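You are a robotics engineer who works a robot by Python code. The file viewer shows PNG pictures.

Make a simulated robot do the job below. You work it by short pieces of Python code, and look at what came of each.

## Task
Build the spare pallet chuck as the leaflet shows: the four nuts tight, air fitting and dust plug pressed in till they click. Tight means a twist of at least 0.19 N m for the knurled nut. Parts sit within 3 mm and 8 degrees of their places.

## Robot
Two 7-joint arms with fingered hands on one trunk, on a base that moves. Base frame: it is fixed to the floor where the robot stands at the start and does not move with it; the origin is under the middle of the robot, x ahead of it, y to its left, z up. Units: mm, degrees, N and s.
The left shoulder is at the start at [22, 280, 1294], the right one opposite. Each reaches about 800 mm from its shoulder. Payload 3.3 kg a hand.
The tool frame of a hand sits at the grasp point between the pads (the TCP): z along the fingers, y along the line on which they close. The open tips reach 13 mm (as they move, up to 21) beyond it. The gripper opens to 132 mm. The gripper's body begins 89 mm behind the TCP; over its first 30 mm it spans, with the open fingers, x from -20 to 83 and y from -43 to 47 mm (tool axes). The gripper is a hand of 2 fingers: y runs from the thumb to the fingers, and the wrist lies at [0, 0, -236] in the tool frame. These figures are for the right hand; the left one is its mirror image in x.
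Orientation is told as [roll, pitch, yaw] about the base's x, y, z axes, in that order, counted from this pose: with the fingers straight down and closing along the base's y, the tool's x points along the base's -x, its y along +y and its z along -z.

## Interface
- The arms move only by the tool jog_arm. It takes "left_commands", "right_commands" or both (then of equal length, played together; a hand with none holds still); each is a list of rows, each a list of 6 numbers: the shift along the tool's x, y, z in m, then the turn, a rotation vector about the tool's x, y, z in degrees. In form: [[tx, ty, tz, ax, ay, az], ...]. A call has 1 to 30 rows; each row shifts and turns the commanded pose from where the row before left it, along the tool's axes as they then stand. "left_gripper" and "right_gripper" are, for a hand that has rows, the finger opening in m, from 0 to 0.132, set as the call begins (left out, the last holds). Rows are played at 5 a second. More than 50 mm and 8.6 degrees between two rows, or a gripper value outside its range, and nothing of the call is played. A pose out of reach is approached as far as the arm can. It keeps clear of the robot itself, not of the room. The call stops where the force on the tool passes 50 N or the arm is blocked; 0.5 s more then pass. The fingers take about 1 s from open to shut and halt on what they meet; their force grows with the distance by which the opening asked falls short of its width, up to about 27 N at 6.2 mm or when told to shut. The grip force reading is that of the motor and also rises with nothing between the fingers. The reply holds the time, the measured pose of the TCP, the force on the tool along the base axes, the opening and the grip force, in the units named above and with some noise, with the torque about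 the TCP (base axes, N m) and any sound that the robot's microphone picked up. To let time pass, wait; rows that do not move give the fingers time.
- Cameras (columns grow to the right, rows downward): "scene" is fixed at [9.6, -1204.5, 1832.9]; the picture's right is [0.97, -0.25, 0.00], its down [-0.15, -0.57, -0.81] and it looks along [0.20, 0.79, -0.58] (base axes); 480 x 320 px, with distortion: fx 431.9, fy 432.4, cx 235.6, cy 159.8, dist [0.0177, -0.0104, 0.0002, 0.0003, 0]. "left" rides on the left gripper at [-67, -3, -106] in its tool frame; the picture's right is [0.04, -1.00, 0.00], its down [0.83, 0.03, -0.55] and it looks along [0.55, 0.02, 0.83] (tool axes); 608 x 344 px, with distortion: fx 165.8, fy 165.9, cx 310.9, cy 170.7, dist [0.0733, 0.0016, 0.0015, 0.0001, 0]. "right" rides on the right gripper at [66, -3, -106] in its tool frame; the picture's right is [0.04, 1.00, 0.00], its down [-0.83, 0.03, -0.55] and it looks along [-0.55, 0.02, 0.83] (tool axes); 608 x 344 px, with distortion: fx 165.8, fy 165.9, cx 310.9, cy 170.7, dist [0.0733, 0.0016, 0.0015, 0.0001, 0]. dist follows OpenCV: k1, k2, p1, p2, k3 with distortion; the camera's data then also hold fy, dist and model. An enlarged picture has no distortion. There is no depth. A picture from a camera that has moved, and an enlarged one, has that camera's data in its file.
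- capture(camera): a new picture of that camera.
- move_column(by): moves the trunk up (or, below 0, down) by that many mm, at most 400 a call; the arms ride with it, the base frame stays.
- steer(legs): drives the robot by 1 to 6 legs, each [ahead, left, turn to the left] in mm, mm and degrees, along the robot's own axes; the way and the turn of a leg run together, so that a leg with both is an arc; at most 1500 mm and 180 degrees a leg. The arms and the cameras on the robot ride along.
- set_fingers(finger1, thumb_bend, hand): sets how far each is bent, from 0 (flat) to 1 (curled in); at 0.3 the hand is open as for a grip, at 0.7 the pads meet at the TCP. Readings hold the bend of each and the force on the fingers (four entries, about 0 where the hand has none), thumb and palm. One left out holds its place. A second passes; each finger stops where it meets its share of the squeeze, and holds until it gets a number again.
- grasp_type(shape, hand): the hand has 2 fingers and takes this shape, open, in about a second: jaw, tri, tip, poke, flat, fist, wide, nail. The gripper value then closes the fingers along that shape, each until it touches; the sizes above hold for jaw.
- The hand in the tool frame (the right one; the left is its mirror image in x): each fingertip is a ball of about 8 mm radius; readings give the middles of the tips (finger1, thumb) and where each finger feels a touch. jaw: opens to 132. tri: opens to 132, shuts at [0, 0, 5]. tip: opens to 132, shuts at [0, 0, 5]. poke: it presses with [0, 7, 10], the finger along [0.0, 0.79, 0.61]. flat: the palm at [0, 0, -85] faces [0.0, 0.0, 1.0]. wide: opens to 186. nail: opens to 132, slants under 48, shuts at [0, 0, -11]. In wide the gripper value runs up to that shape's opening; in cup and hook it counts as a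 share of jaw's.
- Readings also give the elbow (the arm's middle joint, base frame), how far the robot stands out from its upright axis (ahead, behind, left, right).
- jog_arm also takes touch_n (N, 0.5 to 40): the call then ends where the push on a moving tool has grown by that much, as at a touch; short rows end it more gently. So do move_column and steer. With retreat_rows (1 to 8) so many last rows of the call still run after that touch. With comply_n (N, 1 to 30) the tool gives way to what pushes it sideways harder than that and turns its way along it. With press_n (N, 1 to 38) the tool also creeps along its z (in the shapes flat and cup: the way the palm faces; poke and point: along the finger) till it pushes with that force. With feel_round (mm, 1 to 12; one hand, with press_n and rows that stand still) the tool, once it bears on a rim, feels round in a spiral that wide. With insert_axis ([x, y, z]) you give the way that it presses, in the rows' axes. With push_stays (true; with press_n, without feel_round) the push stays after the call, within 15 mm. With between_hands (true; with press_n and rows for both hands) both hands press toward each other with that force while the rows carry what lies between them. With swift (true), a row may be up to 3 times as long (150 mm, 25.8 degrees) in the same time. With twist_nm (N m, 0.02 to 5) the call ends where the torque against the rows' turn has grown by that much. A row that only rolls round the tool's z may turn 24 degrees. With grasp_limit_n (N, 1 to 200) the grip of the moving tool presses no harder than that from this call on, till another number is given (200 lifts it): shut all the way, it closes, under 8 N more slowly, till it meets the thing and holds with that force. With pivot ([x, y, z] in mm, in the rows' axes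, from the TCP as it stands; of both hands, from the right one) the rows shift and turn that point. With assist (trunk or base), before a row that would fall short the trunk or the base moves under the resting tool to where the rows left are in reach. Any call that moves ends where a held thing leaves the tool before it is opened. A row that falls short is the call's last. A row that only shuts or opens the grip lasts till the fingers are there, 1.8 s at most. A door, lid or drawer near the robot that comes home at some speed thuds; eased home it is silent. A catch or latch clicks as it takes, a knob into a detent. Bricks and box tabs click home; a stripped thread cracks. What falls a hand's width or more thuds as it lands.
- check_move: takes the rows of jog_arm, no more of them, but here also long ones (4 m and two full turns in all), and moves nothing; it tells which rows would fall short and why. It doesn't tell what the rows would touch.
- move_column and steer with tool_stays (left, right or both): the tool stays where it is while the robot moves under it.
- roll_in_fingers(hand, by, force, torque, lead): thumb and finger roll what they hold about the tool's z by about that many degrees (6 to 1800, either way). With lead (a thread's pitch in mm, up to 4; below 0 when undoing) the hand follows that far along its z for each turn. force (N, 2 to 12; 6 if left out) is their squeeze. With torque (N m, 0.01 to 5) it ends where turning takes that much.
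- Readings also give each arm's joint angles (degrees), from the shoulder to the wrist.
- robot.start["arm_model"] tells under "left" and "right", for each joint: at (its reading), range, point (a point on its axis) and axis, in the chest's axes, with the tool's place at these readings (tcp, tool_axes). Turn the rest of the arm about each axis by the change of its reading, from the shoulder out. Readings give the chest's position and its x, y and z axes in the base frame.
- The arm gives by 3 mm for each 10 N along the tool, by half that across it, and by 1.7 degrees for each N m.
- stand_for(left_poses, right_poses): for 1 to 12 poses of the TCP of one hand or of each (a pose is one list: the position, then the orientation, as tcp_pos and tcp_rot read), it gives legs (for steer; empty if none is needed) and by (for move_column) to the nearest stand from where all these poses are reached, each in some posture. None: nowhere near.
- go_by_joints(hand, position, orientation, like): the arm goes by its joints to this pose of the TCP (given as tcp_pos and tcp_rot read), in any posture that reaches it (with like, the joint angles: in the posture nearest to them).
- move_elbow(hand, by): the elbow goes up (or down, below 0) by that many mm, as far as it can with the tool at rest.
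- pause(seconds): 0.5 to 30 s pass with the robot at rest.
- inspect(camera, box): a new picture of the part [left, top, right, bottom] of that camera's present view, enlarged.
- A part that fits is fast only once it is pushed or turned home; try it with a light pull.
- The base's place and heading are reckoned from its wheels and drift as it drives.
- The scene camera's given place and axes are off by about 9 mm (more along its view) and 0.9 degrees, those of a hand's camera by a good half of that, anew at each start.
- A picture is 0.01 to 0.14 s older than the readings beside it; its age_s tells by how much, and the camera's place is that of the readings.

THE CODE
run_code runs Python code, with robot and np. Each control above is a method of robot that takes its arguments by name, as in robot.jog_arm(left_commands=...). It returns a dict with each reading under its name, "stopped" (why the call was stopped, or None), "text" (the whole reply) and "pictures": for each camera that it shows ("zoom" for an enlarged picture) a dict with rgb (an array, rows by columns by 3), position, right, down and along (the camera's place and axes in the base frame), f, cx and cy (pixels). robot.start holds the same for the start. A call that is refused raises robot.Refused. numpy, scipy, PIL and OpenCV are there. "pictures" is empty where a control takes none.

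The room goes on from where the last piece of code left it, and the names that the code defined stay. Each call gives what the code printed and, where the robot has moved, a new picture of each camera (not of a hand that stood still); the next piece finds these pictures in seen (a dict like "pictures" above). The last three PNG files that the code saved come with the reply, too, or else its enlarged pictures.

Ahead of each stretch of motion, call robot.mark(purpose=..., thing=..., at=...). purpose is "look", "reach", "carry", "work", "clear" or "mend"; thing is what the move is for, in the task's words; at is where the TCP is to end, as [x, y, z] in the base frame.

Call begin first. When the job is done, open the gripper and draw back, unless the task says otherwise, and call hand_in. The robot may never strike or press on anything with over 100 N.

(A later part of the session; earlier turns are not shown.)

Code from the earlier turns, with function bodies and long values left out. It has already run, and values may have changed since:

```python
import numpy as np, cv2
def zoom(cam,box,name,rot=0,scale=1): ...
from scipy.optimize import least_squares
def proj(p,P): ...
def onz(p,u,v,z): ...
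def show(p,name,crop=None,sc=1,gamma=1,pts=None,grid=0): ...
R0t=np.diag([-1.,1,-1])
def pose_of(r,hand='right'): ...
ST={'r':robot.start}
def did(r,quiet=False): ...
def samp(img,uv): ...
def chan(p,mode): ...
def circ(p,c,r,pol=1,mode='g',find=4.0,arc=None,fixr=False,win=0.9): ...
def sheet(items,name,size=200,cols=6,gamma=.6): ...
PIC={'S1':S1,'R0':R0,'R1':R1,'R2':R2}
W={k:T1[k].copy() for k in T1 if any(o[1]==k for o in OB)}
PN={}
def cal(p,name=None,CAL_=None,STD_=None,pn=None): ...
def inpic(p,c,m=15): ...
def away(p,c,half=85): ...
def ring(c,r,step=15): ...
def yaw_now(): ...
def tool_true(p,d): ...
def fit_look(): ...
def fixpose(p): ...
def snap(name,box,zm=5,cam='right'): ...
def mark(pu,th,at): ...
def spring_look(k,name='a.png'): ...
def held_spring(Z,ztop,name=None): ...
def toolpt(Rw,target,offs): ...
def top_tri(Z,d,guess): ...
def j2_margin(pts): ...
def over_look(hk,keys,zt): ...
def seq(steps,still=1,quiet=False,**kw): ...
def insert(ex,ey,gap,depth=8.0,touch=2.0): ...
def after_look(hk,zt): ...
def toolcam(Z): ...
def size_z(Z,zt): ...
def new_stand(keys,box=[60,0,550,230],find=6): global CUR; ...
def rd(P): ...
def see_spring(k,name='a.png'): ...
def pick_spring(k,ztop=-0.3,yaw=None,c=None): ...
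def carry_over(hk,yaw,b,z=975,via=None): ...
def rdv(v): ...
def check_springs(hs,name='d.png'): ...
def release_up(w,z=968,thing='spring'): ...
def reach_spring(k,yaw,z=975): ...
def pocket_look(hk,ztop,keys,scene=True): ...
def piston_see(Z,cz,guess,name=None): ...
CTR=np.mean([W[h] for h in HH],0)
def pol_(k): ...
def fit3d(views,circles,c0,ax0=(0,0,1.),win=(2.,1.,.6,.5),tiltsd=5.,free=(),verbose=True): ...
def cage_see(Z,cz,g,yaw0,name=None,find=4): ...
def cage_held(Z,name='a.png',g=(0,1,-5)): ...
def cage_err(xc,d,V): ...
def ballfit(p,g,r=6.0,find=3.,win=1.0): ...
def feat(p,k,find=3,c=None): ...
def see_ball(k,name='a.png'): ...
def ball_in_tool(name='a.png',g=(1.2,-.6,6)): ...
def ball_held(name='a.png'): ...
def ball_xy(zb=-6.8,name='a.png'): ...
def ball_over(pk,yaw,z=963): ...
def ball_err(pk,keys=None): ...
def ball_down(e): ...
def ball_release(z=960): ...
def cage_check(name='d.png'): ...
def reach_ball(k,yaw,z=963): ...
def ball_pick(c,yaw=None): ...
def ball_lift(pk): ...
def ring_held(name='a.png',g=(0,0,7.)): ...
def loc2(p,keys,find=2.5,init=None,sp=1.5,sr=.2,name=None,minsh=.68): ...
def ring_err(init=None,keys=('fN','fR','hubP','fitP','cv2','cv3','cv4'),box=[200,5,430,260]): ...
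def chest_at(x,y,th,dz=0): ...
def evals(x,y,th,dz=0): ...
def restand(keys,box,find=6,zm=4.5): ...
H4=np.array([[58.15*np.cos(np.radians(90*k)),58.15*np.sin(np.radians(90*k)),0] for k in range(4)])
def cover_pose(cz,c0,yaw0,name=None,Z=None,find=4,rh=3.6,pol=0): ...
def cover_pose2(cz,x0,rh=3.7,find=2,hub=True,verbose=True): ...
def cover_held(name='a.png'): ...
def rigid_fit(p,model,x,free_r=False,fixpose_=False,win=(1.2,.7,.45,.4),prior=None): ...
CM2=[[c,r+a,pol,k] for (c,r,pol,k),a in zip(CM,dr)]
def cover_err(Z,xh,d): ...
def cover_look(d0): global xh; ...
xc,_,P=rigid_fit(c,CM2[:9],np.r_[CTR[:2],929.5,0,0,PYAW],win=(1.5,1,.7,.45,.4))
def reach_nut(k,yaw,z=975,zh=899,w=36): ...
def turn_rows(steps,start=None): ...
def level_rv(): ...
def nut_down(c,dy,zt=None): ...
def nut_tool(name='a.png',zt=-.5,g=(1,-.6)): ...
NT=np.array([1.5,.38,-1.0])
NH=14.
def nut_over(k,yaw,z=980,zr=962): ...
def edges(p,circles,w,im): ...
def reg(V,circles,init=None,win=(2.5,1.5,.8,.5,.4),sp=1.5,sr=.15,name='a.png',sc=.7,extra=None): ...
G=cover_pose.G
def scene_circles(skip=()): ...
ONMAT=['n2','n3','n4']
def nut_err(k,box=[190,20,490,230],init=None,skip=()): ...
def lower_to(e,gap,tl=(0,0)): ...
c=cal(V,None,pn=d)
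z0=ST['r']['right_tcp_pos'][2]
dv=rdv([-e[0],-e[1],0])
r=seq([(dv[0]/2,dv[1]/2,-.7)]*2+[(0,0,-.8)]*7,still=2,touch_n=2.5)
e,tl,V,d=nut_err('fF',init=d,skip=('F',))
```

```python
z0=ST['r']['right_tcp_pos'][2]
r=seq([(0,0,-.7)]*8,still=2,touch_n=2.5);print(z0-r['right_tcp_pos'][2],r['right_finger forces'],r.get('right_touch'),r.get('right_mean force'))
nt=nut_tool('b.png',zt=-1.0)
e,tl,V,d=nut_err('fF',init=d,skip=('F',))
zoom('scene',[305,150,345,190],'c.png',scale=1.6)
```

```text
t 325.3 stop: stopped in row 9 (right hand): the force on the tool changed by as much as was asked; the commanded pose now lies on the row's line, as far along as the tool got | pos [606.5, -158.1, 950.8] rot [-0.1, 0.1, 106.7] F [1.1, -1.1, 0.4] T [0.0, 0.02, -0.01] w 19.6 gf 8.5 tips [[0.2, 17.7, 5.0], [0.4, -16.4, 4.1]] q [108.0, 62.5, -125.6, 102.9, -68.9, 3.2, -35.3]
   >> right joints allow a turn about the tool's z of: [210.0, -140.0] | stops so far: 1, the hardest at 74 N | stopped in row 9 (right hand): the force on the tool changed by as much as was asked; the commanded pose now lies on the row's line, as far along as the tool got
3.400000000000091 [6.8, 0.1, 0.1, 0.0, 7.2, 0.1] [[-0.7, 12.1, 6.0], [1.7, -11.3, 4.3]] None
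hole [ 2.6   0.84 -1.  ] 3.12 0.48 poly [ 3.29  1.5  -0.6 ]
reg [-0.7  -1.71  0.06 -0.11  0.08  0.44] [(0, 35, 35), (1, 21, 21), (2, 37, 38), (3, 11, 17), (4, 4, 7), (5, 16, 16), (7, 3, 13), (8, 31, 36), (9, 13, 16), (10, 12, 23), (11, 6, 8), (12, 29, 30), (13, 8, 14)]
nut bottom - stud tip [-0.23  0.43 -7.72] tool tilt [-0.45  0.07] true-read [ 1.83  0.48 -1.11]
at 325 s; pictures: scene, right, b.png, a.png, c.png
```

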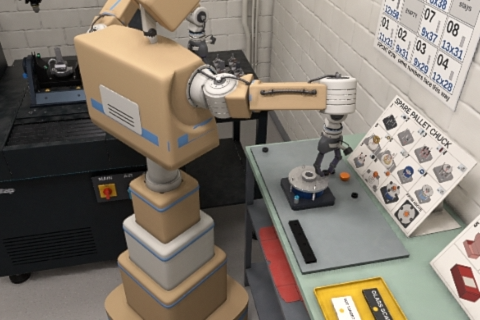

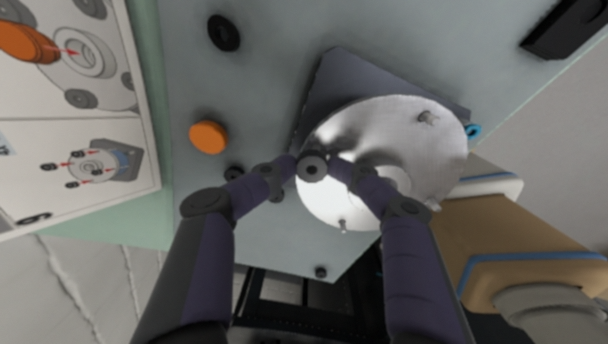

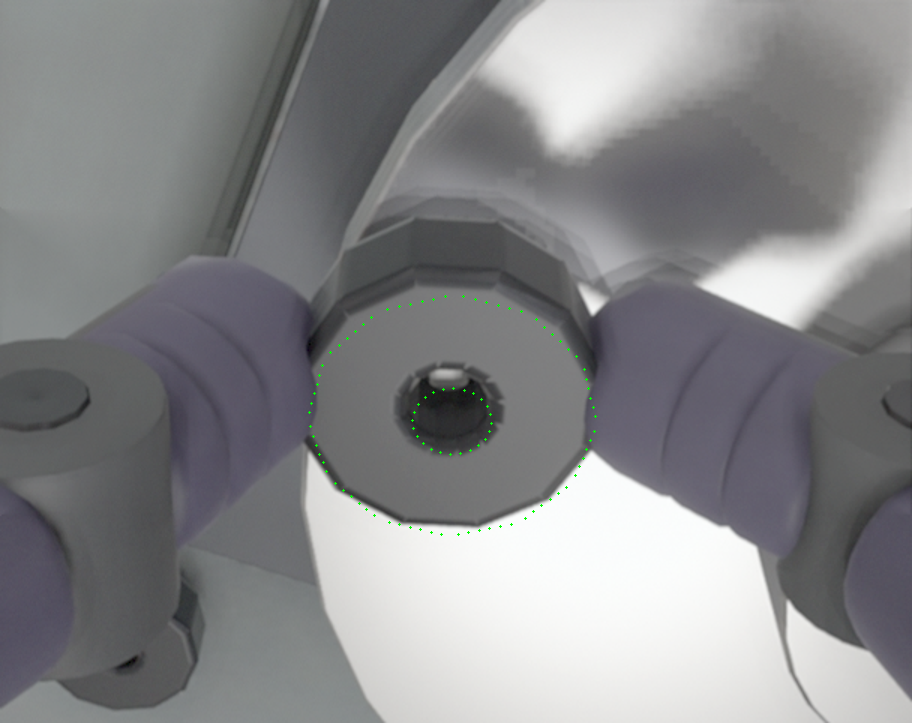

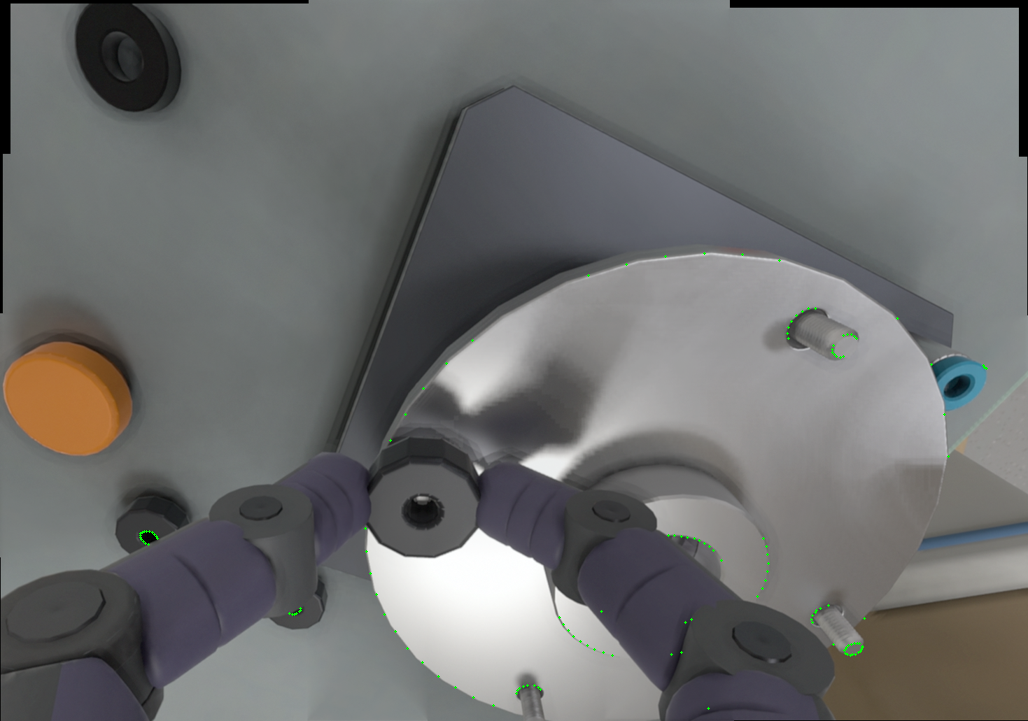

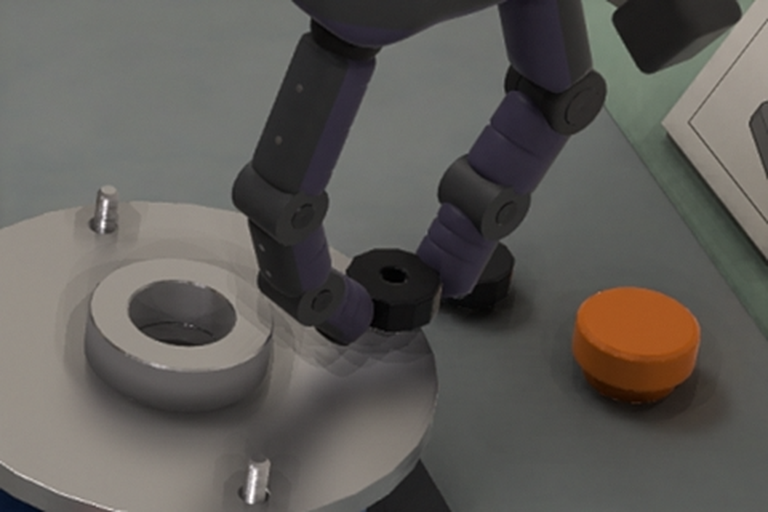

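```python
p,_=pose_of(ST['r']);mark('work','knurled nut',[p[0],p[1],p[2]-4.3]);z0=p[2]
r=did(robot.jog_arm(right_commands=[[0]*6]+[[0,0,0,0,0,a] for a in (8,15,18,18,18,12,6)]+[[0]*6],pivot=[-1.2,.45,0],press_n=2,twist_nm=.15));print(z0-r['right_tcp_pos'][2],r['right_finger forces'],r.get('right_touch'))
nt=nut_tool('b.png',zt=-1.0)
e,tl,V,d=nut_err('fF',box=[130,0,490,230],skip=('F',))
```

```text
t 327.4 stop: None | pos [605.4, -158.2, 950.8] rot [0.1, -0.1, 11.9] F [1.1, -0.5, 1.8] T [0.01, -0.02, 0.01] w 19.6 gf 8.1 tips [[-0.3, 17.4, 5.8], [-0.1, -17.7, 4.5]] q [99.3, 64.7, -112.5, 102.3, -75.0, 0.4, 58.0]
   >> right joints allow a turn about the tool's z of: [110.0, -230.0] | stops so far: 1, the hardest at 74 N
0.0 [6.6, 0.0, 0.0, 0.0, 8.5, 0.0] [[-1.5, 11.6, 5.1], [1.2, -11.3, 3.2]]
hole [ 2.01  0.18 -1.  ] 3.18 0.88 poly [ 4.44 18.    0.1 ]
reg [-1.31 -1.62  1.81  0.21 -0.23  0.05] [(0, 50, 50), (2, 63, 78), (3, 7, 7), (4, 57, 59), (5, 7, 15), (6, 15, 30), (9, 4, 14), (10, 40, 40), (12, 6, 9), (13, 40, 40)]
nut bottom - stud tip [-0.32  0.21 -8.76] tool tilt [-0.24 -0.33] true-read [ 0.7   0.89 -2.17]
at 327 s; pictures: scene, right, b.png, a.png
```

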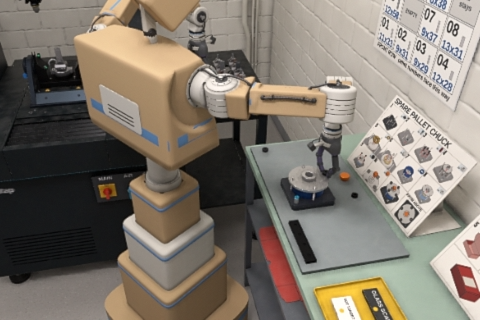

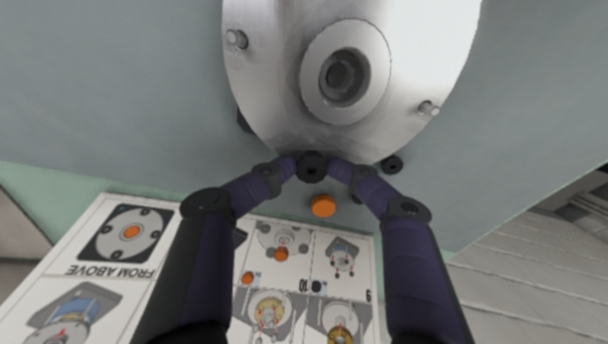

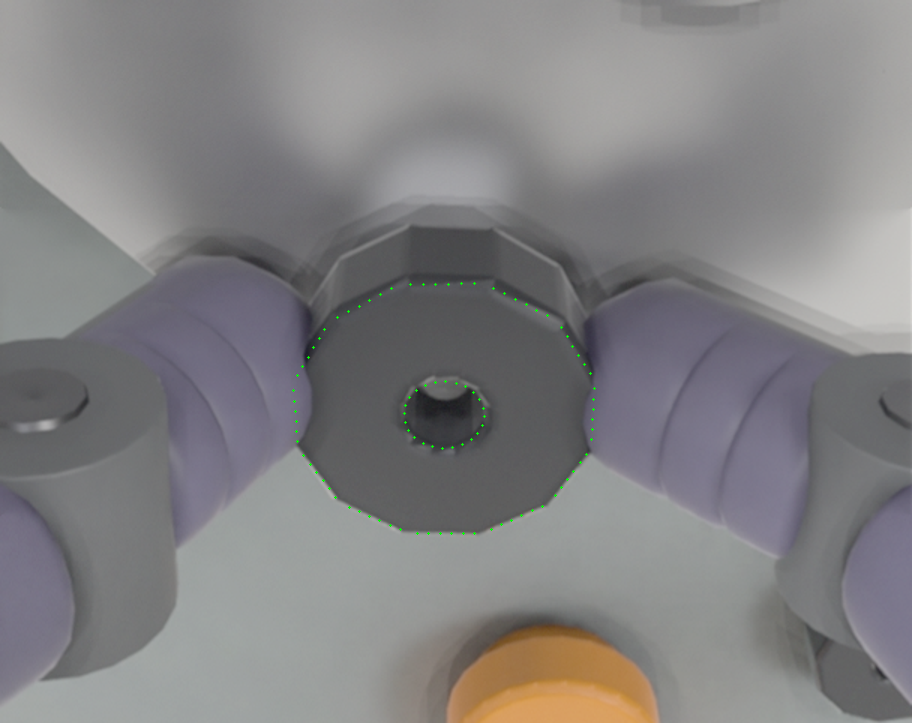

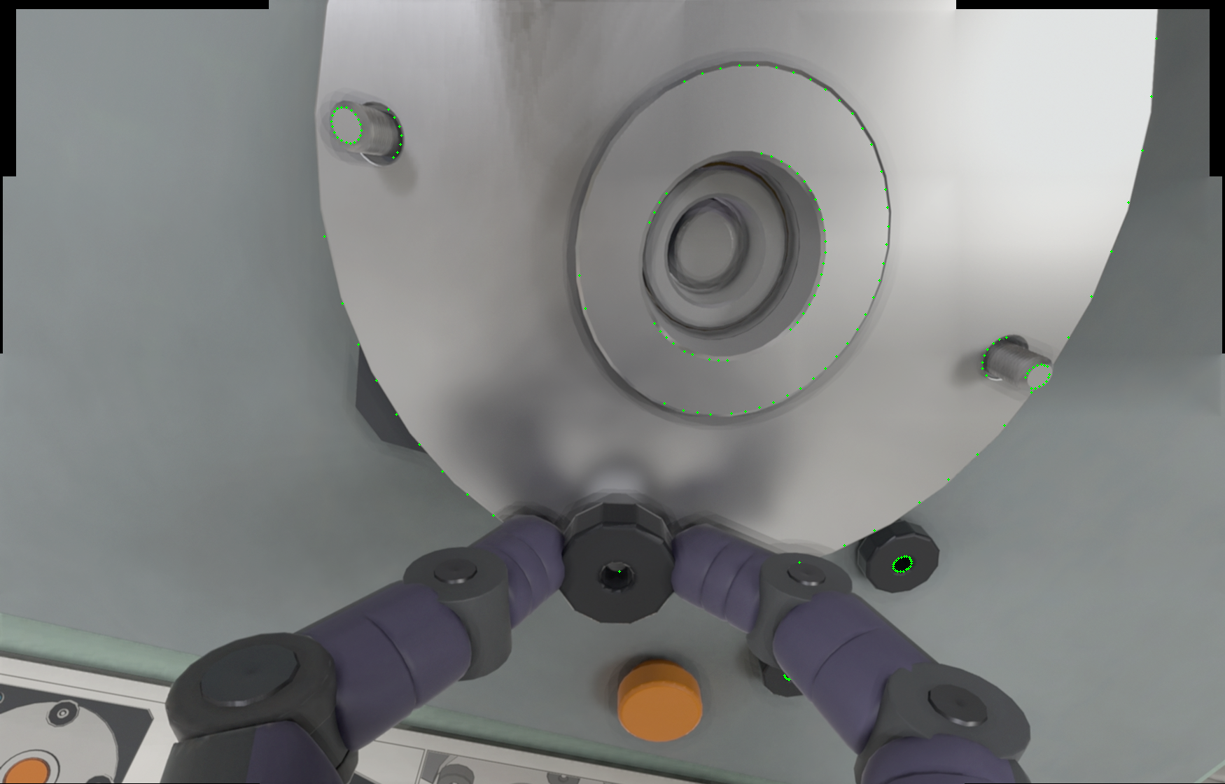

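```python
r=did(robot.roll_in_fingers(hand='right',by=720,lead=1.0,torque=0.26));print(r['text'])
nt=nut_tool('b.png',zt=-1.0)
e,tl,V,d=nut_err('fF',box=[130,0,490,230],skip=('F',))
zoom('scene',[305,150,345,190],'c.png',scale=1.6)
```

```text
t 387.0 stop: None | pos [608.4, -159.1, 946.1] rot [-0.9, 0.1, -108.2] F [0.4, 0.1, 0.9] T [-0.01, -0.04, -0.04] w 28.4 gf 0.0 tips [[-0.1, 22.4, 5.0], [0.3, -24.1, 5.5]] q [83.4, 65.7, -90.8, 98.0, -83.1, -3.1, 173.1]
   >> stops so far: 1, the hardest at 74 N | fingers rolled: 470.0 | strokes: 10
t: 387.0
left_tcp_pos: [273.0, 320.8, 1113.8]
left_tcp_rot: [0.1, 0.1, 33.0]
left_contact_force: [-0.3, 0.1, -0.8]
left_mean force: [-0.09, -0.19, 0.24]
left_ft_torque: [-0.01, 0.03, 0.02]
left_gripper_width: 131.8
left_gripper_force: 0.0
left_shape: jaw
left_bend: [0.3, 0.3]
left_finger forces: [0.0, 0.0, 0.0, 0.0, 0.1, 0.1]
left_fingertips: [[0.5, 73.7, 4.5], [0.4, -75.8, 5.1]]
left_joint angles: [128.3, 16.4, -108.9, 115.5, -67.2, 29.4, -81.1]
left_elbow: [102.3, 448.7, 1465.5]
right_tcp_pos: [608.4, -159.1, 946.1]
right_tcp_rot: [-0.9, 0.1, -108.2]
right_contact_force: [0.4, 0.1, 0.9]
right_mean force: [-0.43, 0.29, 0.12]
right_ft_torque: [-0.01, -0.04, -0.04]
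right_gripper_width: 28.4
right_gripper_force: 0.0
right_shape: tip
right_bend: [0.61, 0.61]
right_finger forces: [0.0, 0.0, 0.0, 0.0, 0.7, 0.0]
right_fingertips: [[-0.1, 22.4, 5.0], [0.3, -24.1, 5.5]]
right_touch: [-, [-2.5, -19.9, 8.5]]
right_joint angles: [83.4, 65.7, -90.8, 98.0, -83.1, -3.1, 173.1]
right_elbow: [505.8, -332.2, 1278.4]
trunk travel left (down, up): [-580.0, 181.0]
robot x, y, heading: [77.2, 31.8, 33.1]
stands out: [423.0, 309.0, 397.0, 599.0]
chest position: [81.2, 28.6, 1297.8]
chest axes: [[0.8389, 0.5442, -0.0102], [-0.5443, 0.8389, 0.0014], [0.0093, 0.0043, 0.9999]]
stops so far: 1, the hardest at 74 N
fingers rolled: 470.0
strokes: 10
hole [ 2.87 -4.1  -1.  ] 3.03 0.51 poly [ 2.38 28.5  -0.6 ]
reg [ 1.72 -0.24  0.86 -0.08 -0.17 -0.03] [(0, 43, 43), (1, 16, 16), (2, 21, 24), (3, 1, 7), (4, 12, 15), (5, 1, 9), (6, 40, 40), (7, 4, 11), (8, 35, 36), (9, 16, 16), (11, 16, 18)]
nut bottom - stud tip [  2.68  -2.8  -12.28] tool tilt [ 0.65 -0.41] true-read [ 2.42  1.   -0.97]
at 387 s; pictures: scene, right, b.png, a.png, c.png
```

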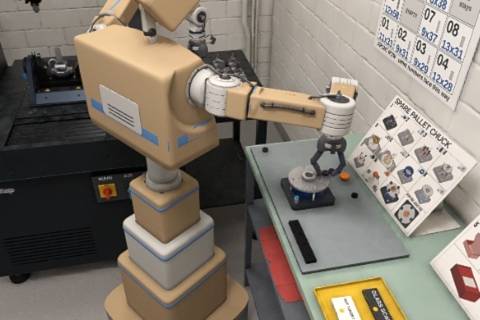

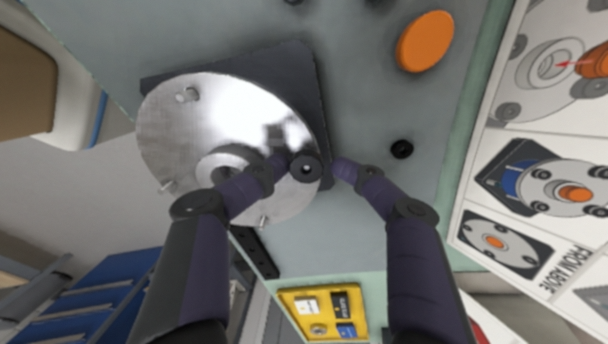

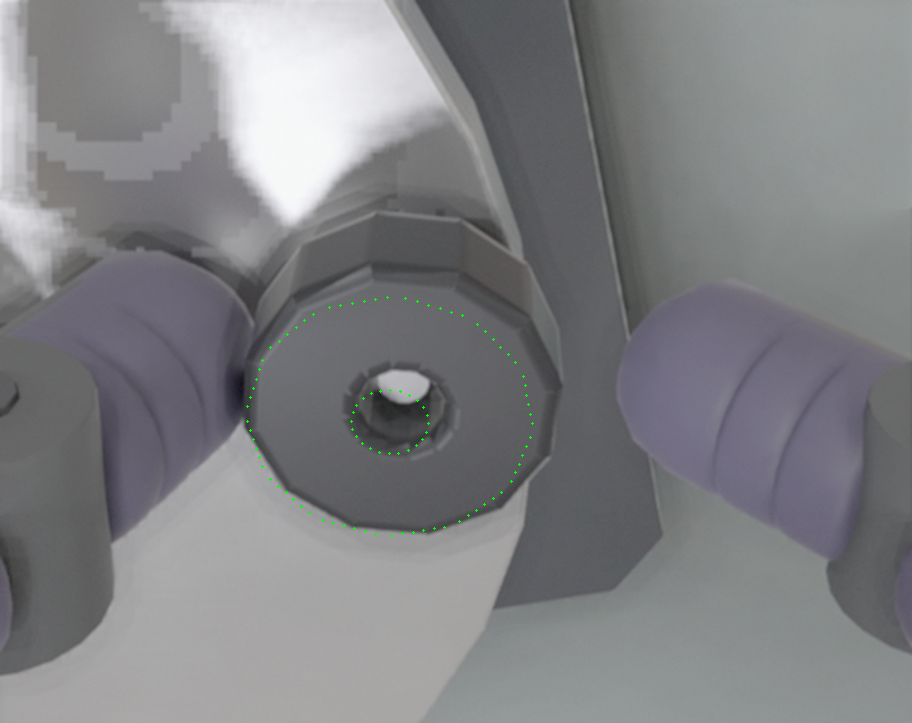

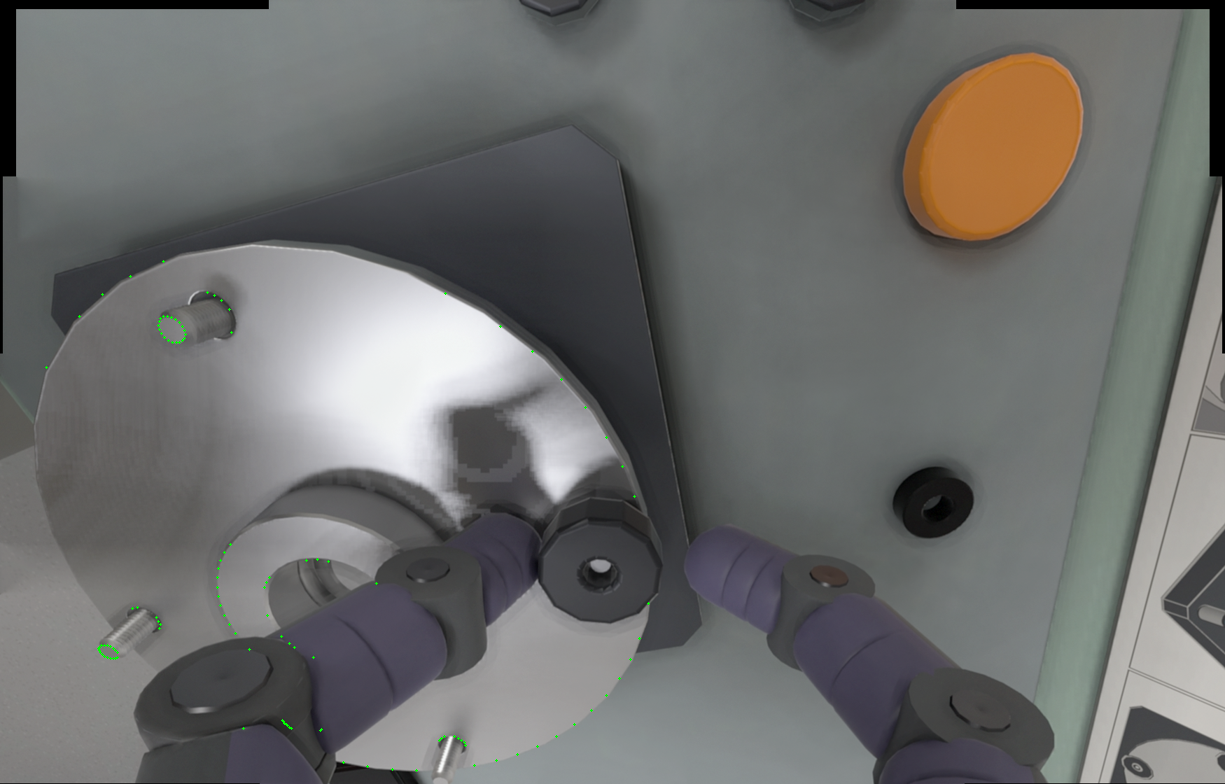

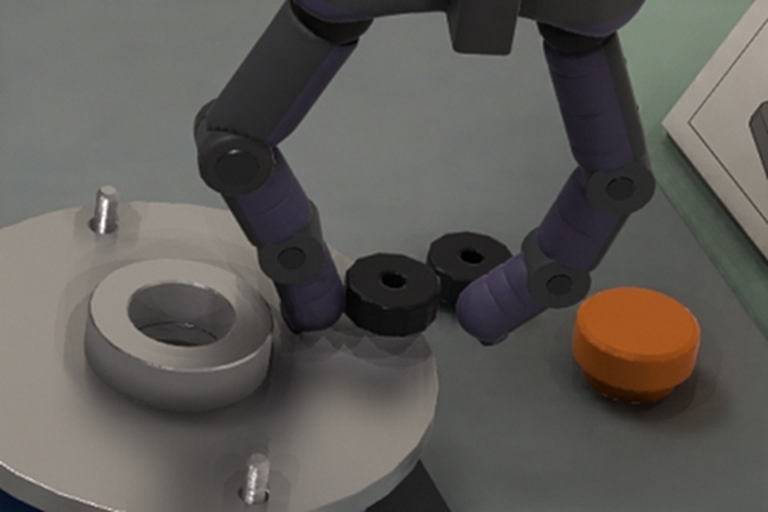

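```python
print([k for k in r if 'left' not in k and 'right' not in k],r['stopped'])
ct=toolcam(V)
def onx(p,u,v,x):
    a=onz(p,u,v,0.);o=p['position'];t=(x-o[0])/(a[0]-o[0]);return o+t*(a-o)
for nm,(u,v) in dict(dipT=(428,570),dipF=(828,577),pipT=(222,678),pipF=(980,708)).items():
    print(nm,[onx(ct,u/.7,v/.7,x).round(1) for x in (-8.5,-10.5)])
def poly12(c,yaw,R,n=6):
    a=np.radians(yaw+30*np.arange(13));Vv=np.c_[np.cos(a),np.sin(a),0*a]*R
    return np.concatenate([Vv[i]+(Vv[i+1]-Vv[i])*np.linspace(.15,.85,n)[:,None] for i in range(12)])+c
def nut_on(c,k,zs,name='b.png',Z=None,dxy=0.):
    """height and turn of a nut that sits on stud k, from the far half of its outline"""
    im=chan(c,'lin');best=[]
    for z in zs:
        for a in np.arange(0,30,1.5):
            ce=np.r_[W[k][:2],z];P=poly12(ce,a,12.2);vd=P-c['position'];U=(P-ce)/np.linalg.norm(P-ce,axis=1)[:,None];m=(vd*U).sum(1)/np.linalg.norm(vd,axis=1)>.15
            g=samp(im,proj(c,(P+U*.2)[m]))-samp(im,proj(c,(P-U*.2)[m]));best.append((np.mean(np.sqrt(np.abs(g))),z,a))
    s,z,a=max(best);print('nut on',k,'outline z',round(z,2),'corner yaw',a,'score',round(s,2))
    if name: 
        uv=proj(c,np.r_[W[k][:2],z])[0];show(c,name,crop=[uv[0]-130,uv[1]-130,uv[0]+130,uv[1]+110],sc=3,gamma=.6,pts=proj(c,np.vstack([poly12(np.r_[W[k][:2],z],a,12.2),ring(W[k],2.03)])))
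    return z,a
c=cal(V,None,pn=d);zn,an=nut_on(c,'fF',np.arange(943,951,.15))
```

```text
['stopped', 'text', 't', 'robot x, y, heading', 'stands out', 'chest position', 'chest axes', 'stops so far', 'fingers rolled', 'strokes', 'pictures'] None
dipT [array([ -8.5, -32. ,  14.9]), array([-10.5, -30.9,  17.9])]
dipF [array([-8.5, 36.7, 12.4]), array([-10.5,  35.3,  15.5])]
pipT [array([ -8.5, -51.2,  42.2]), array([-10.5, -49.4,  44.2])]
pipF [array([-8.5, 47.9, 42.9]), array([-10.5,  46.1,  44.9])]
nut on fF outline z 947.05 corner yaw 25.5 score 6.67
at 387 s; pictures: b.png
```

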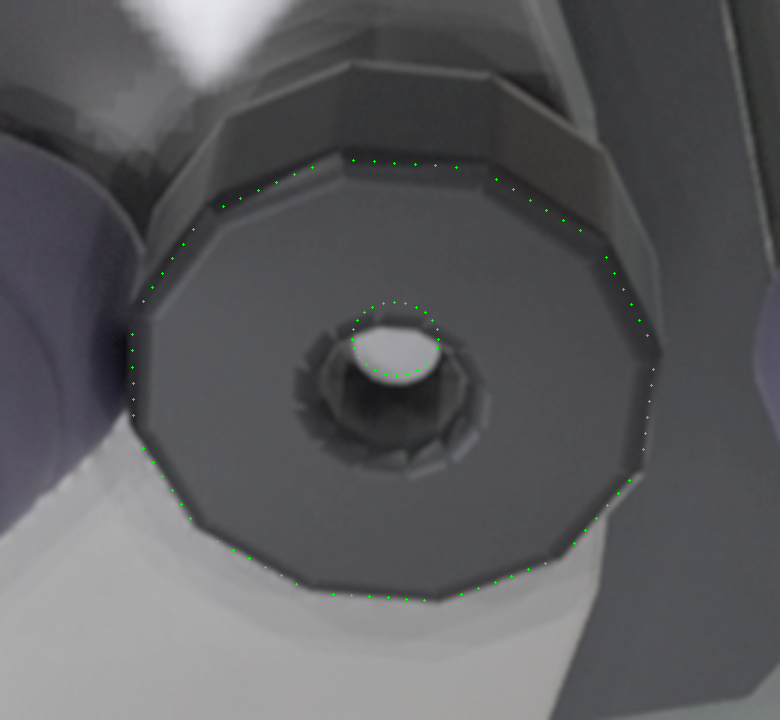

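```python
AX=np.array([1.2,-.3,0])
def autobox():
    t,R=pose_of(ST['r']);Rr=R@R0t;o=t+R@np.array([66,-3,-106.]);ax=R@np.array([[.04,1,0],[-.83,.03,-.55],[-.55,.02,.83]]).T
    P=(rd(ring(np.r_[CTR[:2],932],72))-o)@ax;P=P[P[:,2]>15];uv=P[:,:2]/P[:,2:]*166*1.05+[311,171]
    return [int(np.clip(min(uv[:,0].min()-10,250),100,500)),int(np.clip(min(uv[:,1].min()-10,110),0,300)),int(np.clip(max(uv[:,0].max()+10,370),100,520)),int(np.clip(max(uv[:,1].max()+10,215),0,335))]
DONE=[]
def at_nut(k,zs=np.arange(942.5,951,.15),init=None):
    V=snap(None,autobox(),5);d=reg(V,scene_circles(tuple(DONE)+(k[1],)),init,sc=.6);t,R=tool_true(V,d);Rr=R@R0t;a=t+Rr@AX
    z,an=nut_on(cal(V,None,pn=d),k,zs);yw=np.degrees(np.arctan2(Rr[1,0],Rr[0,0]))
    print('axis - stud',(a-W[k])[:2],'TCP z',round(a[2],2),'yaw',round(yw,1),'off flats',round((yw-an)%30-15,1),'tilt',np.degrees(Rr[:2,2]));return dict(e=(a-W[k])[:2],z=a[2],zn=z,an=an,yaw=yw,tl=np.degrees(Rr[:2,2]),V=V,d=d)
def wind_back(ang,dxy,up,down,tl=(0,0),w=30,pre=0):
    """open, rise, turn back by ang, come down"""
    dxy=rdv(np.r_[dxy,0]);rv=np.array([tl[1],-tl[0],0.]);Z3=np.array([0,0,1.])
    st=[(Z3*0,Z3*0)]*pre+[(Z3*up*.45,Z3*2),(Z3*up*.4+dxy*.3,Z3*6+rv*.5),(Z3*up*.15+dxy*.7,Z3*8.4+rv*.5)]
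    p,R=pose_of(ST['r']);rows=turn_rows(st);mid=ang-16.4-12.4;n=int(np.ceil((mid+12)/23.5));ww=np.ones(n);ww[0]=ww[-1]=.72;ww*=mid/ww.sum()
    rows+=[[0,0,0,0,0,-float(a)] for a in ww]+[[0,0,down*.4/1000,0,0,-8.4],[0,0,down*.45/1000,0,0,-4.],[0,0,down*.15/1000,0,0,0]]
    t=robot.check_move(right_commands=rows)['text']
    if not t.startswith('every'): raise RuntimeError(t)
    r=did(robot.jog_arm(right_commands=rows,right_gripper=w/1000));print(r['right_finger forces']);return r
mark('work','knurled nut',rd(np.r_[W['fF'][:2],946]))
r=wind_back(298.7,[-2.27,2.4],10,6.4,tl=(.65,-.41))
s=at_nut('fF')
```

```text
t 390.9 stop: None | pos [605.9, -155.3, 949.5] rot [-0.1, -0.5, -169.7] F [-1.0, 0.0, 0.1] T [0.03, 0.03, -0.01] w 30.1 gf 0.0 tips [[-0.2, 22.7, 4.6], [0.5, -24.5, 4.7]] q [108.6, 61.6, -127.9, 102.3, -67.2, 4.2, -118.8]
   >> right joints allow a turn about the tool's z of: [290.0, -50.0] | stops so far: 1, the hardest at 74 N
[0.0, 0.0, 0.1, 0.0, 0.0, 0.0]
reg [ 2.73 -1.3   1.33 -0.1   0.03  0.21] [(0, 25, 25), (1, 26, 26), (2, 32, 40), (3, 24, 44), (4, 51, 53), (7, 7, 17), (8, 39, 39), (9, 11, 16), (10, 31, 37)]
nut on fF outline z 947.3 corner yaw 25.5 score 7.22
axis - stud [-1.65  0.72] TCP z 947.56 yaw -169.4 off flats 0.1 tilt [ 0.44 -0.17]
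at 391 s; pictures: scene, right, a.png, b.png
```

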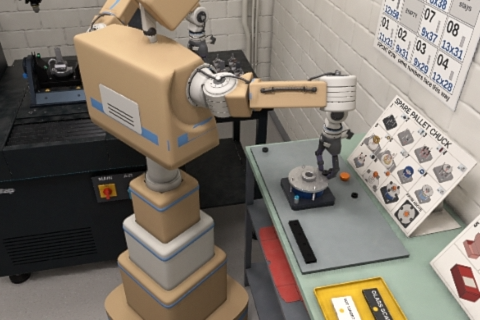

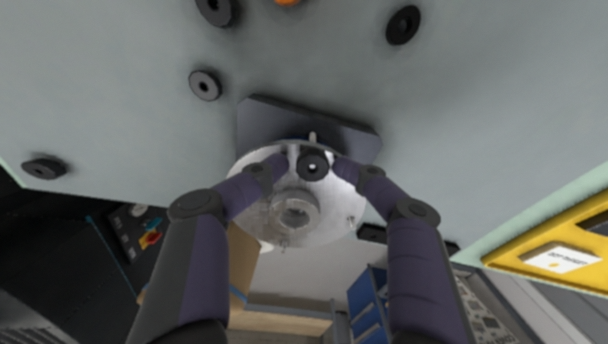

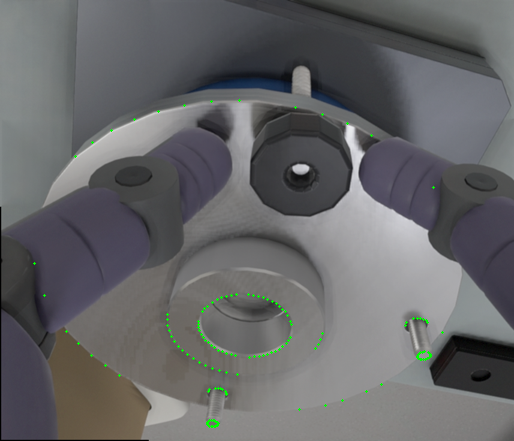

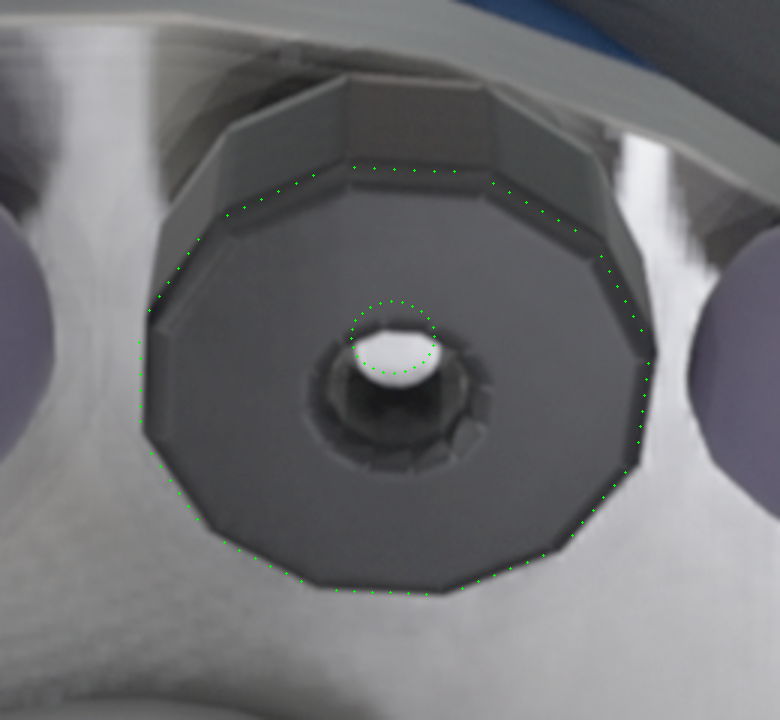

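```python
def at_nut(k,zs=np.arange(942.5,951,.15),init=None):
    V=snap(None,autobox(),5);d=reg(V,scene_circles(tuple(DONE)+(k[1],)),init,sc=.6);t,R=tool_true(V,d);Rr=R@R0t;a=t+Rr@AX
    Z=snap(None,[262,135,363,192],6);c=cal(Z,None,pn=d)
    cc,_,_,sh=circ(c,W[k],2.03,-1,'g',find=1.5,arc=away(c,W[k],-20) if False else away(c,W[k],105),fixr=True,win=.4)
    ok=sh>.6 and np.linalg.norm(cc-W[k])<1.6;S=cc if ok else W[k];print('stud tip seen',(cc-W[k])[:2],round(sh,2))
    W['_']=S;z,an=nut_on(c,'_',zs);del W['_'];yw=np.degrees(np.arctan2(Rr[1,0],Rr[0,0]))
    print('axis - stud',(a-S)[:2],'TCP z',round(a[2],2),'yaw',round(yw,1),'off flats',round((yw-an)%30-15,1),'tilt',np.degrees(Rr[:2,2]));return dict(e=(a-S)[:2],z=a[2],zn=z,an=an,yaw=yw,tl=np.degrees(Rr[:2,2]),V=V,d=d)
s=at_nut('fF')
```

```text
reg [ 2.71 -1.29  1.34 -0.11  0.03  0.21] [(0, 25, 25), (1, 26, 26), (2, 30, 40), (3, 25, 44), (4, 51, 53), (7, 7, 17), (8, 37, 39), (9, 11, 16), (10, 31, 37)]
stud tip seen [-0.72 -0.36] 1.0
nut on _ outline z 946.4 corner yaw 24.0 score 8.4
axis - stud [-0.94  1.09] TCP z 947.56 yaw -169.4 off flats 1.6 tilt [ 0.44 -0.17]
at 391 s; pictures: a.png, b.png
```

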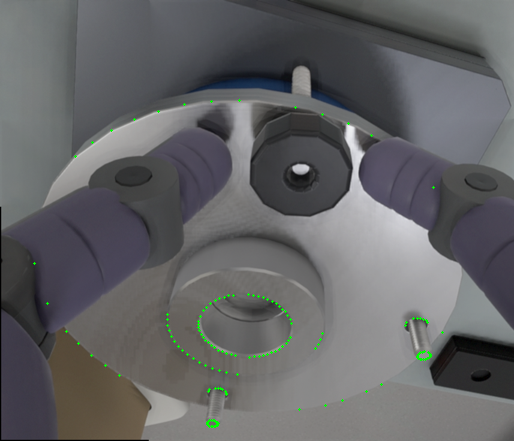

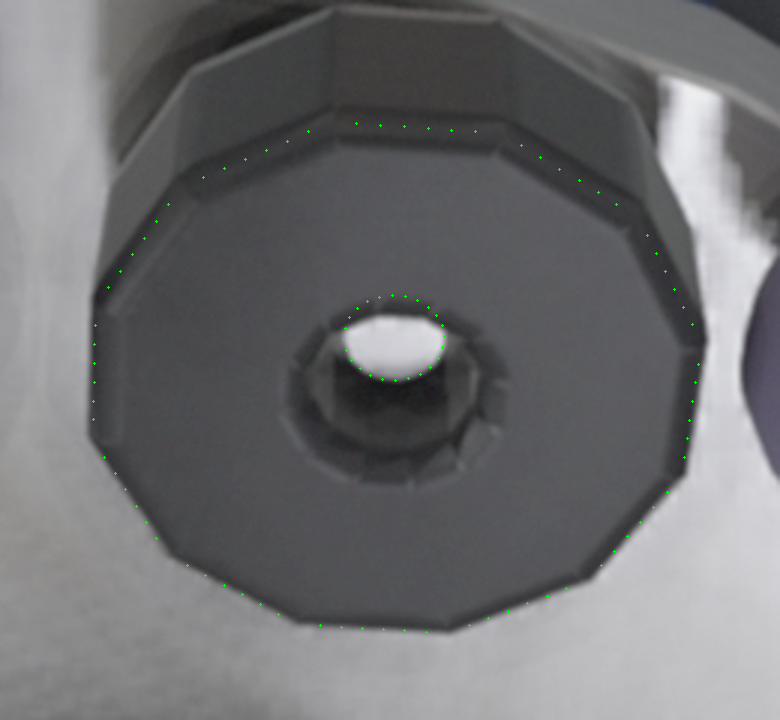

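```python
def stroke(s,ang=240,dz=0.,F=14,tw=.12,step=22.):
    dv=rdv(np.r_[-s['e'],dz]);y0=yaw_now();rows=turn_rows([(dv,(0,0,0))])+[[0]*6]*2
    n=int(np.ceil(ang/step+.9));ww=np.ones(n);ww[0]=.4;ww[-1]=.55;ww[1]=.85;ww*=ang/ww.sum();assert ww.max()<=24
    rows+=[[0,0,0,0,0,float(a)] for a in ww]
    t=robot.check_move(right_commands=rows)['text']
    if not t.startswith('every'): raise RuntimeError(t)
    r=did(robot.jog_arm(right_commands=rows,right_gripper=0.0,grasp_limit_n=F,twist_nm=tw))
    print('turned',round((y0-yaw_now())%360,1),r['right_finger forces'],r.get('right_touch'));return r
r=stroke(s,240,dz=.2)
s=at_nut('fF')
```

```text
t 394.4 stop: None | pos [606.9, -157.1, 948.1] rot [-0.3, 0.1, -49.9] F [-2.7, 1.3, -0.1] T [0.05, -0.04, -0.03] w 18.3 gf 14.1 tips [[0.3, 16.5, 5.0], [-0.1, -17.5, 4.5]] q [99.2, 64.2, -113.5, 101.1, -74.1, 0.9, 119.1]
   >> right joints allow a turn about the tool's z of: [50.0, -290.0] | stops so far: 1, the hardest at 74 N
turned 240.2 [12.6, 0.0, 0.0, 0.0, 13.8, 0.0] [[-0.9, 11.4, 5.0], [1.3, -11.1, 4.5]]
reg [-0.64  0.39  1.62 -0.15  0.14  0.19] [(0, 52, 52), (2, 47, 64), (3, 24, 27), (4, 54, 55), (5, 13, 13), (6, 28, 28), (7, 6, 11), (8, 5, 11), (9, 14, 17), (10, 22, 40), (11, 26, 26)]
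stud tip seen [-0.06 -0.14] 0.89
nut on _ outline z 945.65 corner yaw 24.0 score 5.85
axis - stud [ 0.07 -0.99] TCP z 946.8 yaw -49.7 off flats 1.3 tilt [0.56 0.16]
at 394 s; pictures: scene, right, a.png, b.png
```

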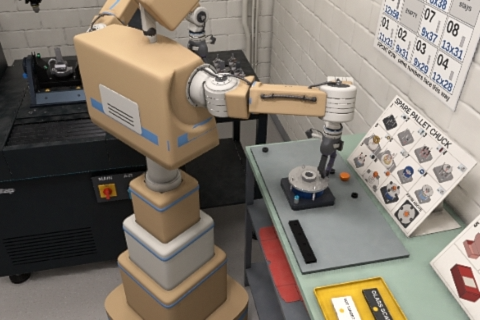

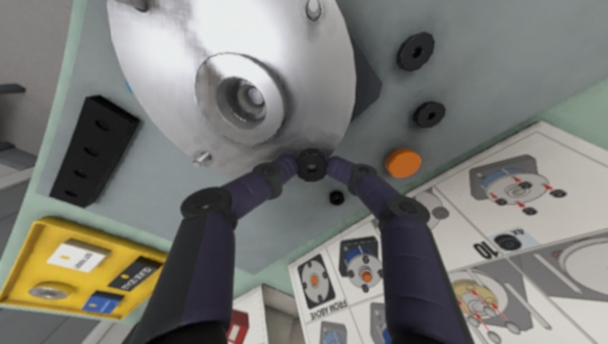

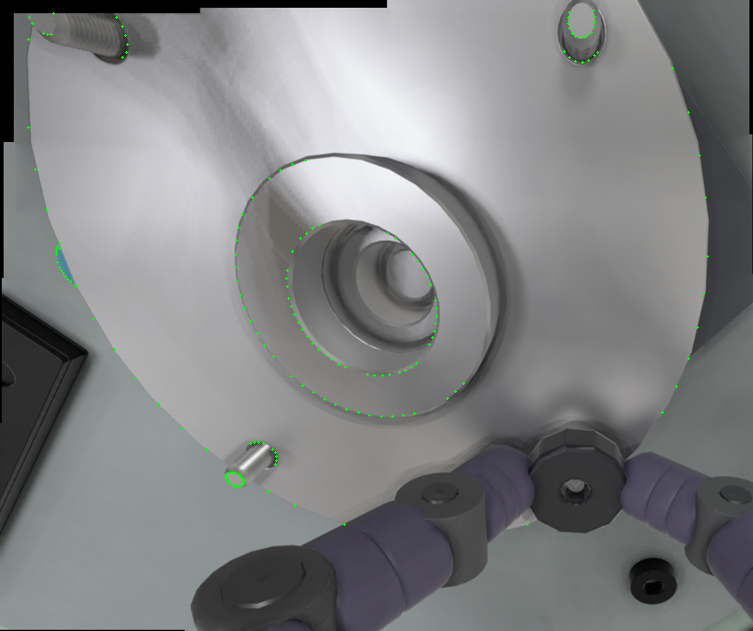

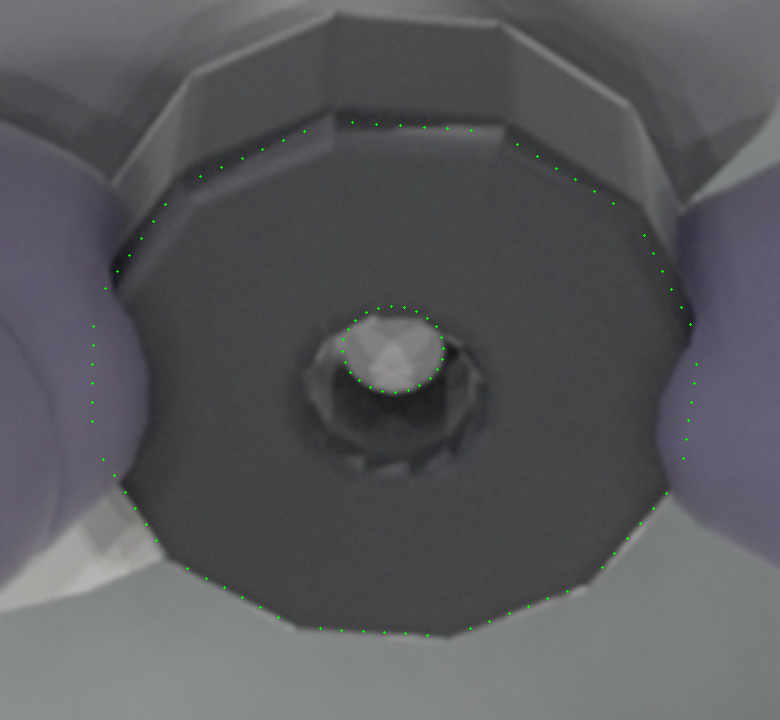

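```python
def cycle(k,s,ang=240,back=None):
    zt=max(s['zn']+1.4,945.8);up=max(954.5-s['z'],5);back=back or ang
    back+=-((s['yaw']+back-s['an'])%30-15)
    r=wind_back(back,-s['e']*.5,up,s['z']+up-zt,tl=s['tl']*.5,pre=1)
    s=at_nut(k);assert np.linalg.norm(s['e'])<3 and max(r['right_finger forces'])<3
    r=stroke(s,ang,dz=float(np.clip(zt-s['z'],-1.5,1.5)));s=at_nut(k);return r,s
for i in range(3):
    r,s=cycle('fF',s)
    if r['stopped']: break
```

```text
t 398.7 stop: None | pos [609.3, -157.6, 950.5] rot [0.0, -0.2, -170.9] F [-0.8, -0.5, 0.5] T [0.06, -0.01, 0.03] w 28.1 gf 0.0 tips [[0.4, 22.3, 5.0], [1.0, -23.2, 4.9]] q [107.7, 62.0, -126.4, 102.1, -67.9, 3.5, -117.8]
   >> right joints allow a turn about the tool's z of: [290.0, -50.0] | stops so far: 1, the hardest at 74 N
[0.0, 0.0, 0.0, 0.0, 0.0, 0.0]
reg [ 1.09 -0.06  2.42 -0.13  0.07  0.09] [(0, 23, 23), (1, 25, 25), (2, 32, 44), (3, 30, 45), (4, 51, 53), (6, 3, 3), (7, 4, 15), (8, 30, 40), (9, 10, 16), (10, 29, 37)]
stud tip seen [-0.78 -0.21] 1.0
nut on _ outline z 945.8 corner yaw 24.0 score 7.93
axis - stud [0.58 0.02] TCP z 948.32 yaw -170.7 off flats 0.3 tilt [ 0.1 -0.1]
t 402.0 stop: None | pos [606.0, -158.1, 946.9] rot [-0.2, -0.2, -51.0] F [-2.3, 1.7, 0.6] T [-0.01, 0.03, -0.01] w 18.2 gf 14.0 tips [[0.0, 17.0, 5.4], [0.3, -17.3, 4.6]] q [98.0, 64.5, -111.4, 101.6, -75.3, 0.0, 120.5]
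   >> right joints allow a turn about the tool's z of: [50.0, -290.0] | stops so far: 1, the hardest at 74 N
turned 240.1 [12.2, 0.1, 0.0, 0.1, 13.6, 0.1] [[0.1, 11.8, 4.8], [0.4, -10.9, 4.7]]
reg [ 0.53 -0.04  0.85 -0.04  0.07  0.22] [(0, 57, 57), (2, 52, 65), (3, 21, 26), (4, 53, 53), (5, 12, 12), (6, 30, 30), (7, 4, 15), (8, 9, 23), (9, 14, 16), (10, 22, 40), (11, 28, 28)]
stud tip seen [-0.05 -0.15] 0.9
nut on _ outline z 945.05 corner yaw 28.5 score 6.02
axis - stud [-0.28 -0.67] TCP z 946.14 yaw -50.7 off flats -4.2 tilt [0.19 0.37]
t 406.4 stop: None | pos [606.6, -156.5, 948.8] rot [-0.2, -0.1, -166.7] F [0.1, 0.5, -0.2] T [-0.01, -0.01, 0.01] w 29.3 gf 0.0 tips [[-0.2, 23.2, 5.2], [1.4, -22.9, 4.9]] q [108.2, 62.2, -127.4, 102.6, -67.0, 3.3, -121.8]
   >> right joints allow a turn about the tool's z of: [300.0, -50.0] | stops so far: 1, the hardest at 74 N
[0.0, 0.1, 0.0, 0.0, 0.0, 0.1]
reg [ 2.08 -0.9   1.12 -0.21  0.11  0.19] [(0, 21, 21), (1, 21, 21), (2, 27, 35), (3, 25, 44), (4, 49, 50), (6, 10, 11), (7, 8, 17), (8, 24, 38), (9, 9, 15), (10, 33, 40)]
stud tip seen [-0.78 -0.23] 1.0
nut on _ outline z 945.05 corner yaw 28.5 score 8.92
axis - stud [-0.27  0.53] TCP z 947.13 yaw -166.5 off flats 0.0 tilt [-0.01 -0.42]
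t 410.6 stop: None | pos [606.8, -157.7, 947.1] rot [0.0, -0.1, -46.6] F [-3.0, -0.2, -0.9] T [-0.02, 0.0, 0.02] w 18.7 gf 13.7 tips [[0.3, 17.6, 5.0], [0.1, -17.5, 4.9]] q [98.3, 64.7, -112.2, 101.6, -74.4, 0.1, 115.9]
   >> right joints allow a turn about the tool's z of: [60.0, -290.0] | stops so far: 1, the hardest at 74 N
turned 239.9 [11.5, 0.1, 0.0, 0.1, 13.7, 0.0] [[0.8, 11.6, 4.5], [-0.7, -10.1, 5.8]]
reg [-0.62  0.36  1.06 -0.1   0.05  0.12] [(0, 55, 55), (2, 51, 61), (3, 24, 30), (4, 56, 56), (5, 12, 12), (6, 27, 27), (7, 3, 3), (9, 16, 17), (10, 15, 31), (11, 36, 36)]
stud tip seen [ 0.01 -0.18] 0.96
nut on _ outline z 944.45 corner yaw 15.0 score 5.5
axis - stud [ 0.01 -1.19] TCP z 946.3 yaw -46.4 off flats 13.6 tilt [0.08 0.08]
t 414.9 stop: None | pos [607.7, -156.8, 946.2] rot [-0.3, 0.2, 180.0] F [-1.0, -0.2, -0.7] T [0.04, 0.01, 0.02] w 28.5 gf 0.0 tips [[-0.4, 22.5, 5.5], [-0.2, -22.5, 5.0]] q [109.4, 62.3, -127.9, 103.1, -67.3, 3.6, -108.2]
   >> right joints allow a turn about the tool's z of: [280.0, -60.0] | stops so far: 1, the hardest at 74 N
[0.0, 0.0, 0.0, 0.0, 0.0, 0.0]
reg [ 1.41 -0.51 -0.4  -0.1   0.   -0.12] [(0, 35, 35), (1, 17, 17), (2, 36, 43), (3, 21, 40), (4, 56, 57), (6, 10, 21), (7, 5, 15), (8, 24, 40), (9, 17, 17), (10, 4, 22)]
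stud tip seen [-0.56 -0.22] 1.0
nut on _ outline z 944.6 corner yaw 13.5 score 7.08
axis - stud [0.54 0.77] TCP z 946.13 yaw -180.0 off flats 1.5 tilt [-0.3  -0.24]
t 419.0 stop: None | pos [606.2, -157.8, 946.6] rot [0.4, 0.2, -60.5] F [-2.3, 0.3, 0.1] T [-0.02, 0.03, 0.07] w 18.2 gf 13.7 tips [[-0.2, 17.8, 4.8], [-0.8, -16.4, 4.7]] q [97.6, 65.0, -111.7, 102.0, -74.1, -0.5, 129.7]
   >> right joints allow a turn about the tool's z of: [40.0, -300.0] | stops so far: 1, the hardest at 74 N
turned 240.5 [12.0, 0.0, 0.0, 0.0, 13.9, 0.0] [[1.3, 11.8, 5.1], [-1.0, -11.3, 4.9]]
reg [ 0.22 -0.01  1.17 -0.01 -0.04  0.24] [(0, 54, 55), (2, 43, 57), (3, 6, 13), (4, 54, 55), (5, 8, 12), (6, 39, 39), (7, 9, 15), (8, 6, 8), (9, 14, 15), (10, 8, 24), (11, 11, 13)]
stud tip seen [ 0.18 -0.48] 1.0
nut on _ outline z 943.85 corner yaw 18.0 score 6.09
axis - stud [-0.45 -0.44] TCP z 945.6 yaw -60.1 off flats -3.1 tilt [-0.16 -0.33]
at 419 s; pictures: scene, right, a.png, b.png
```

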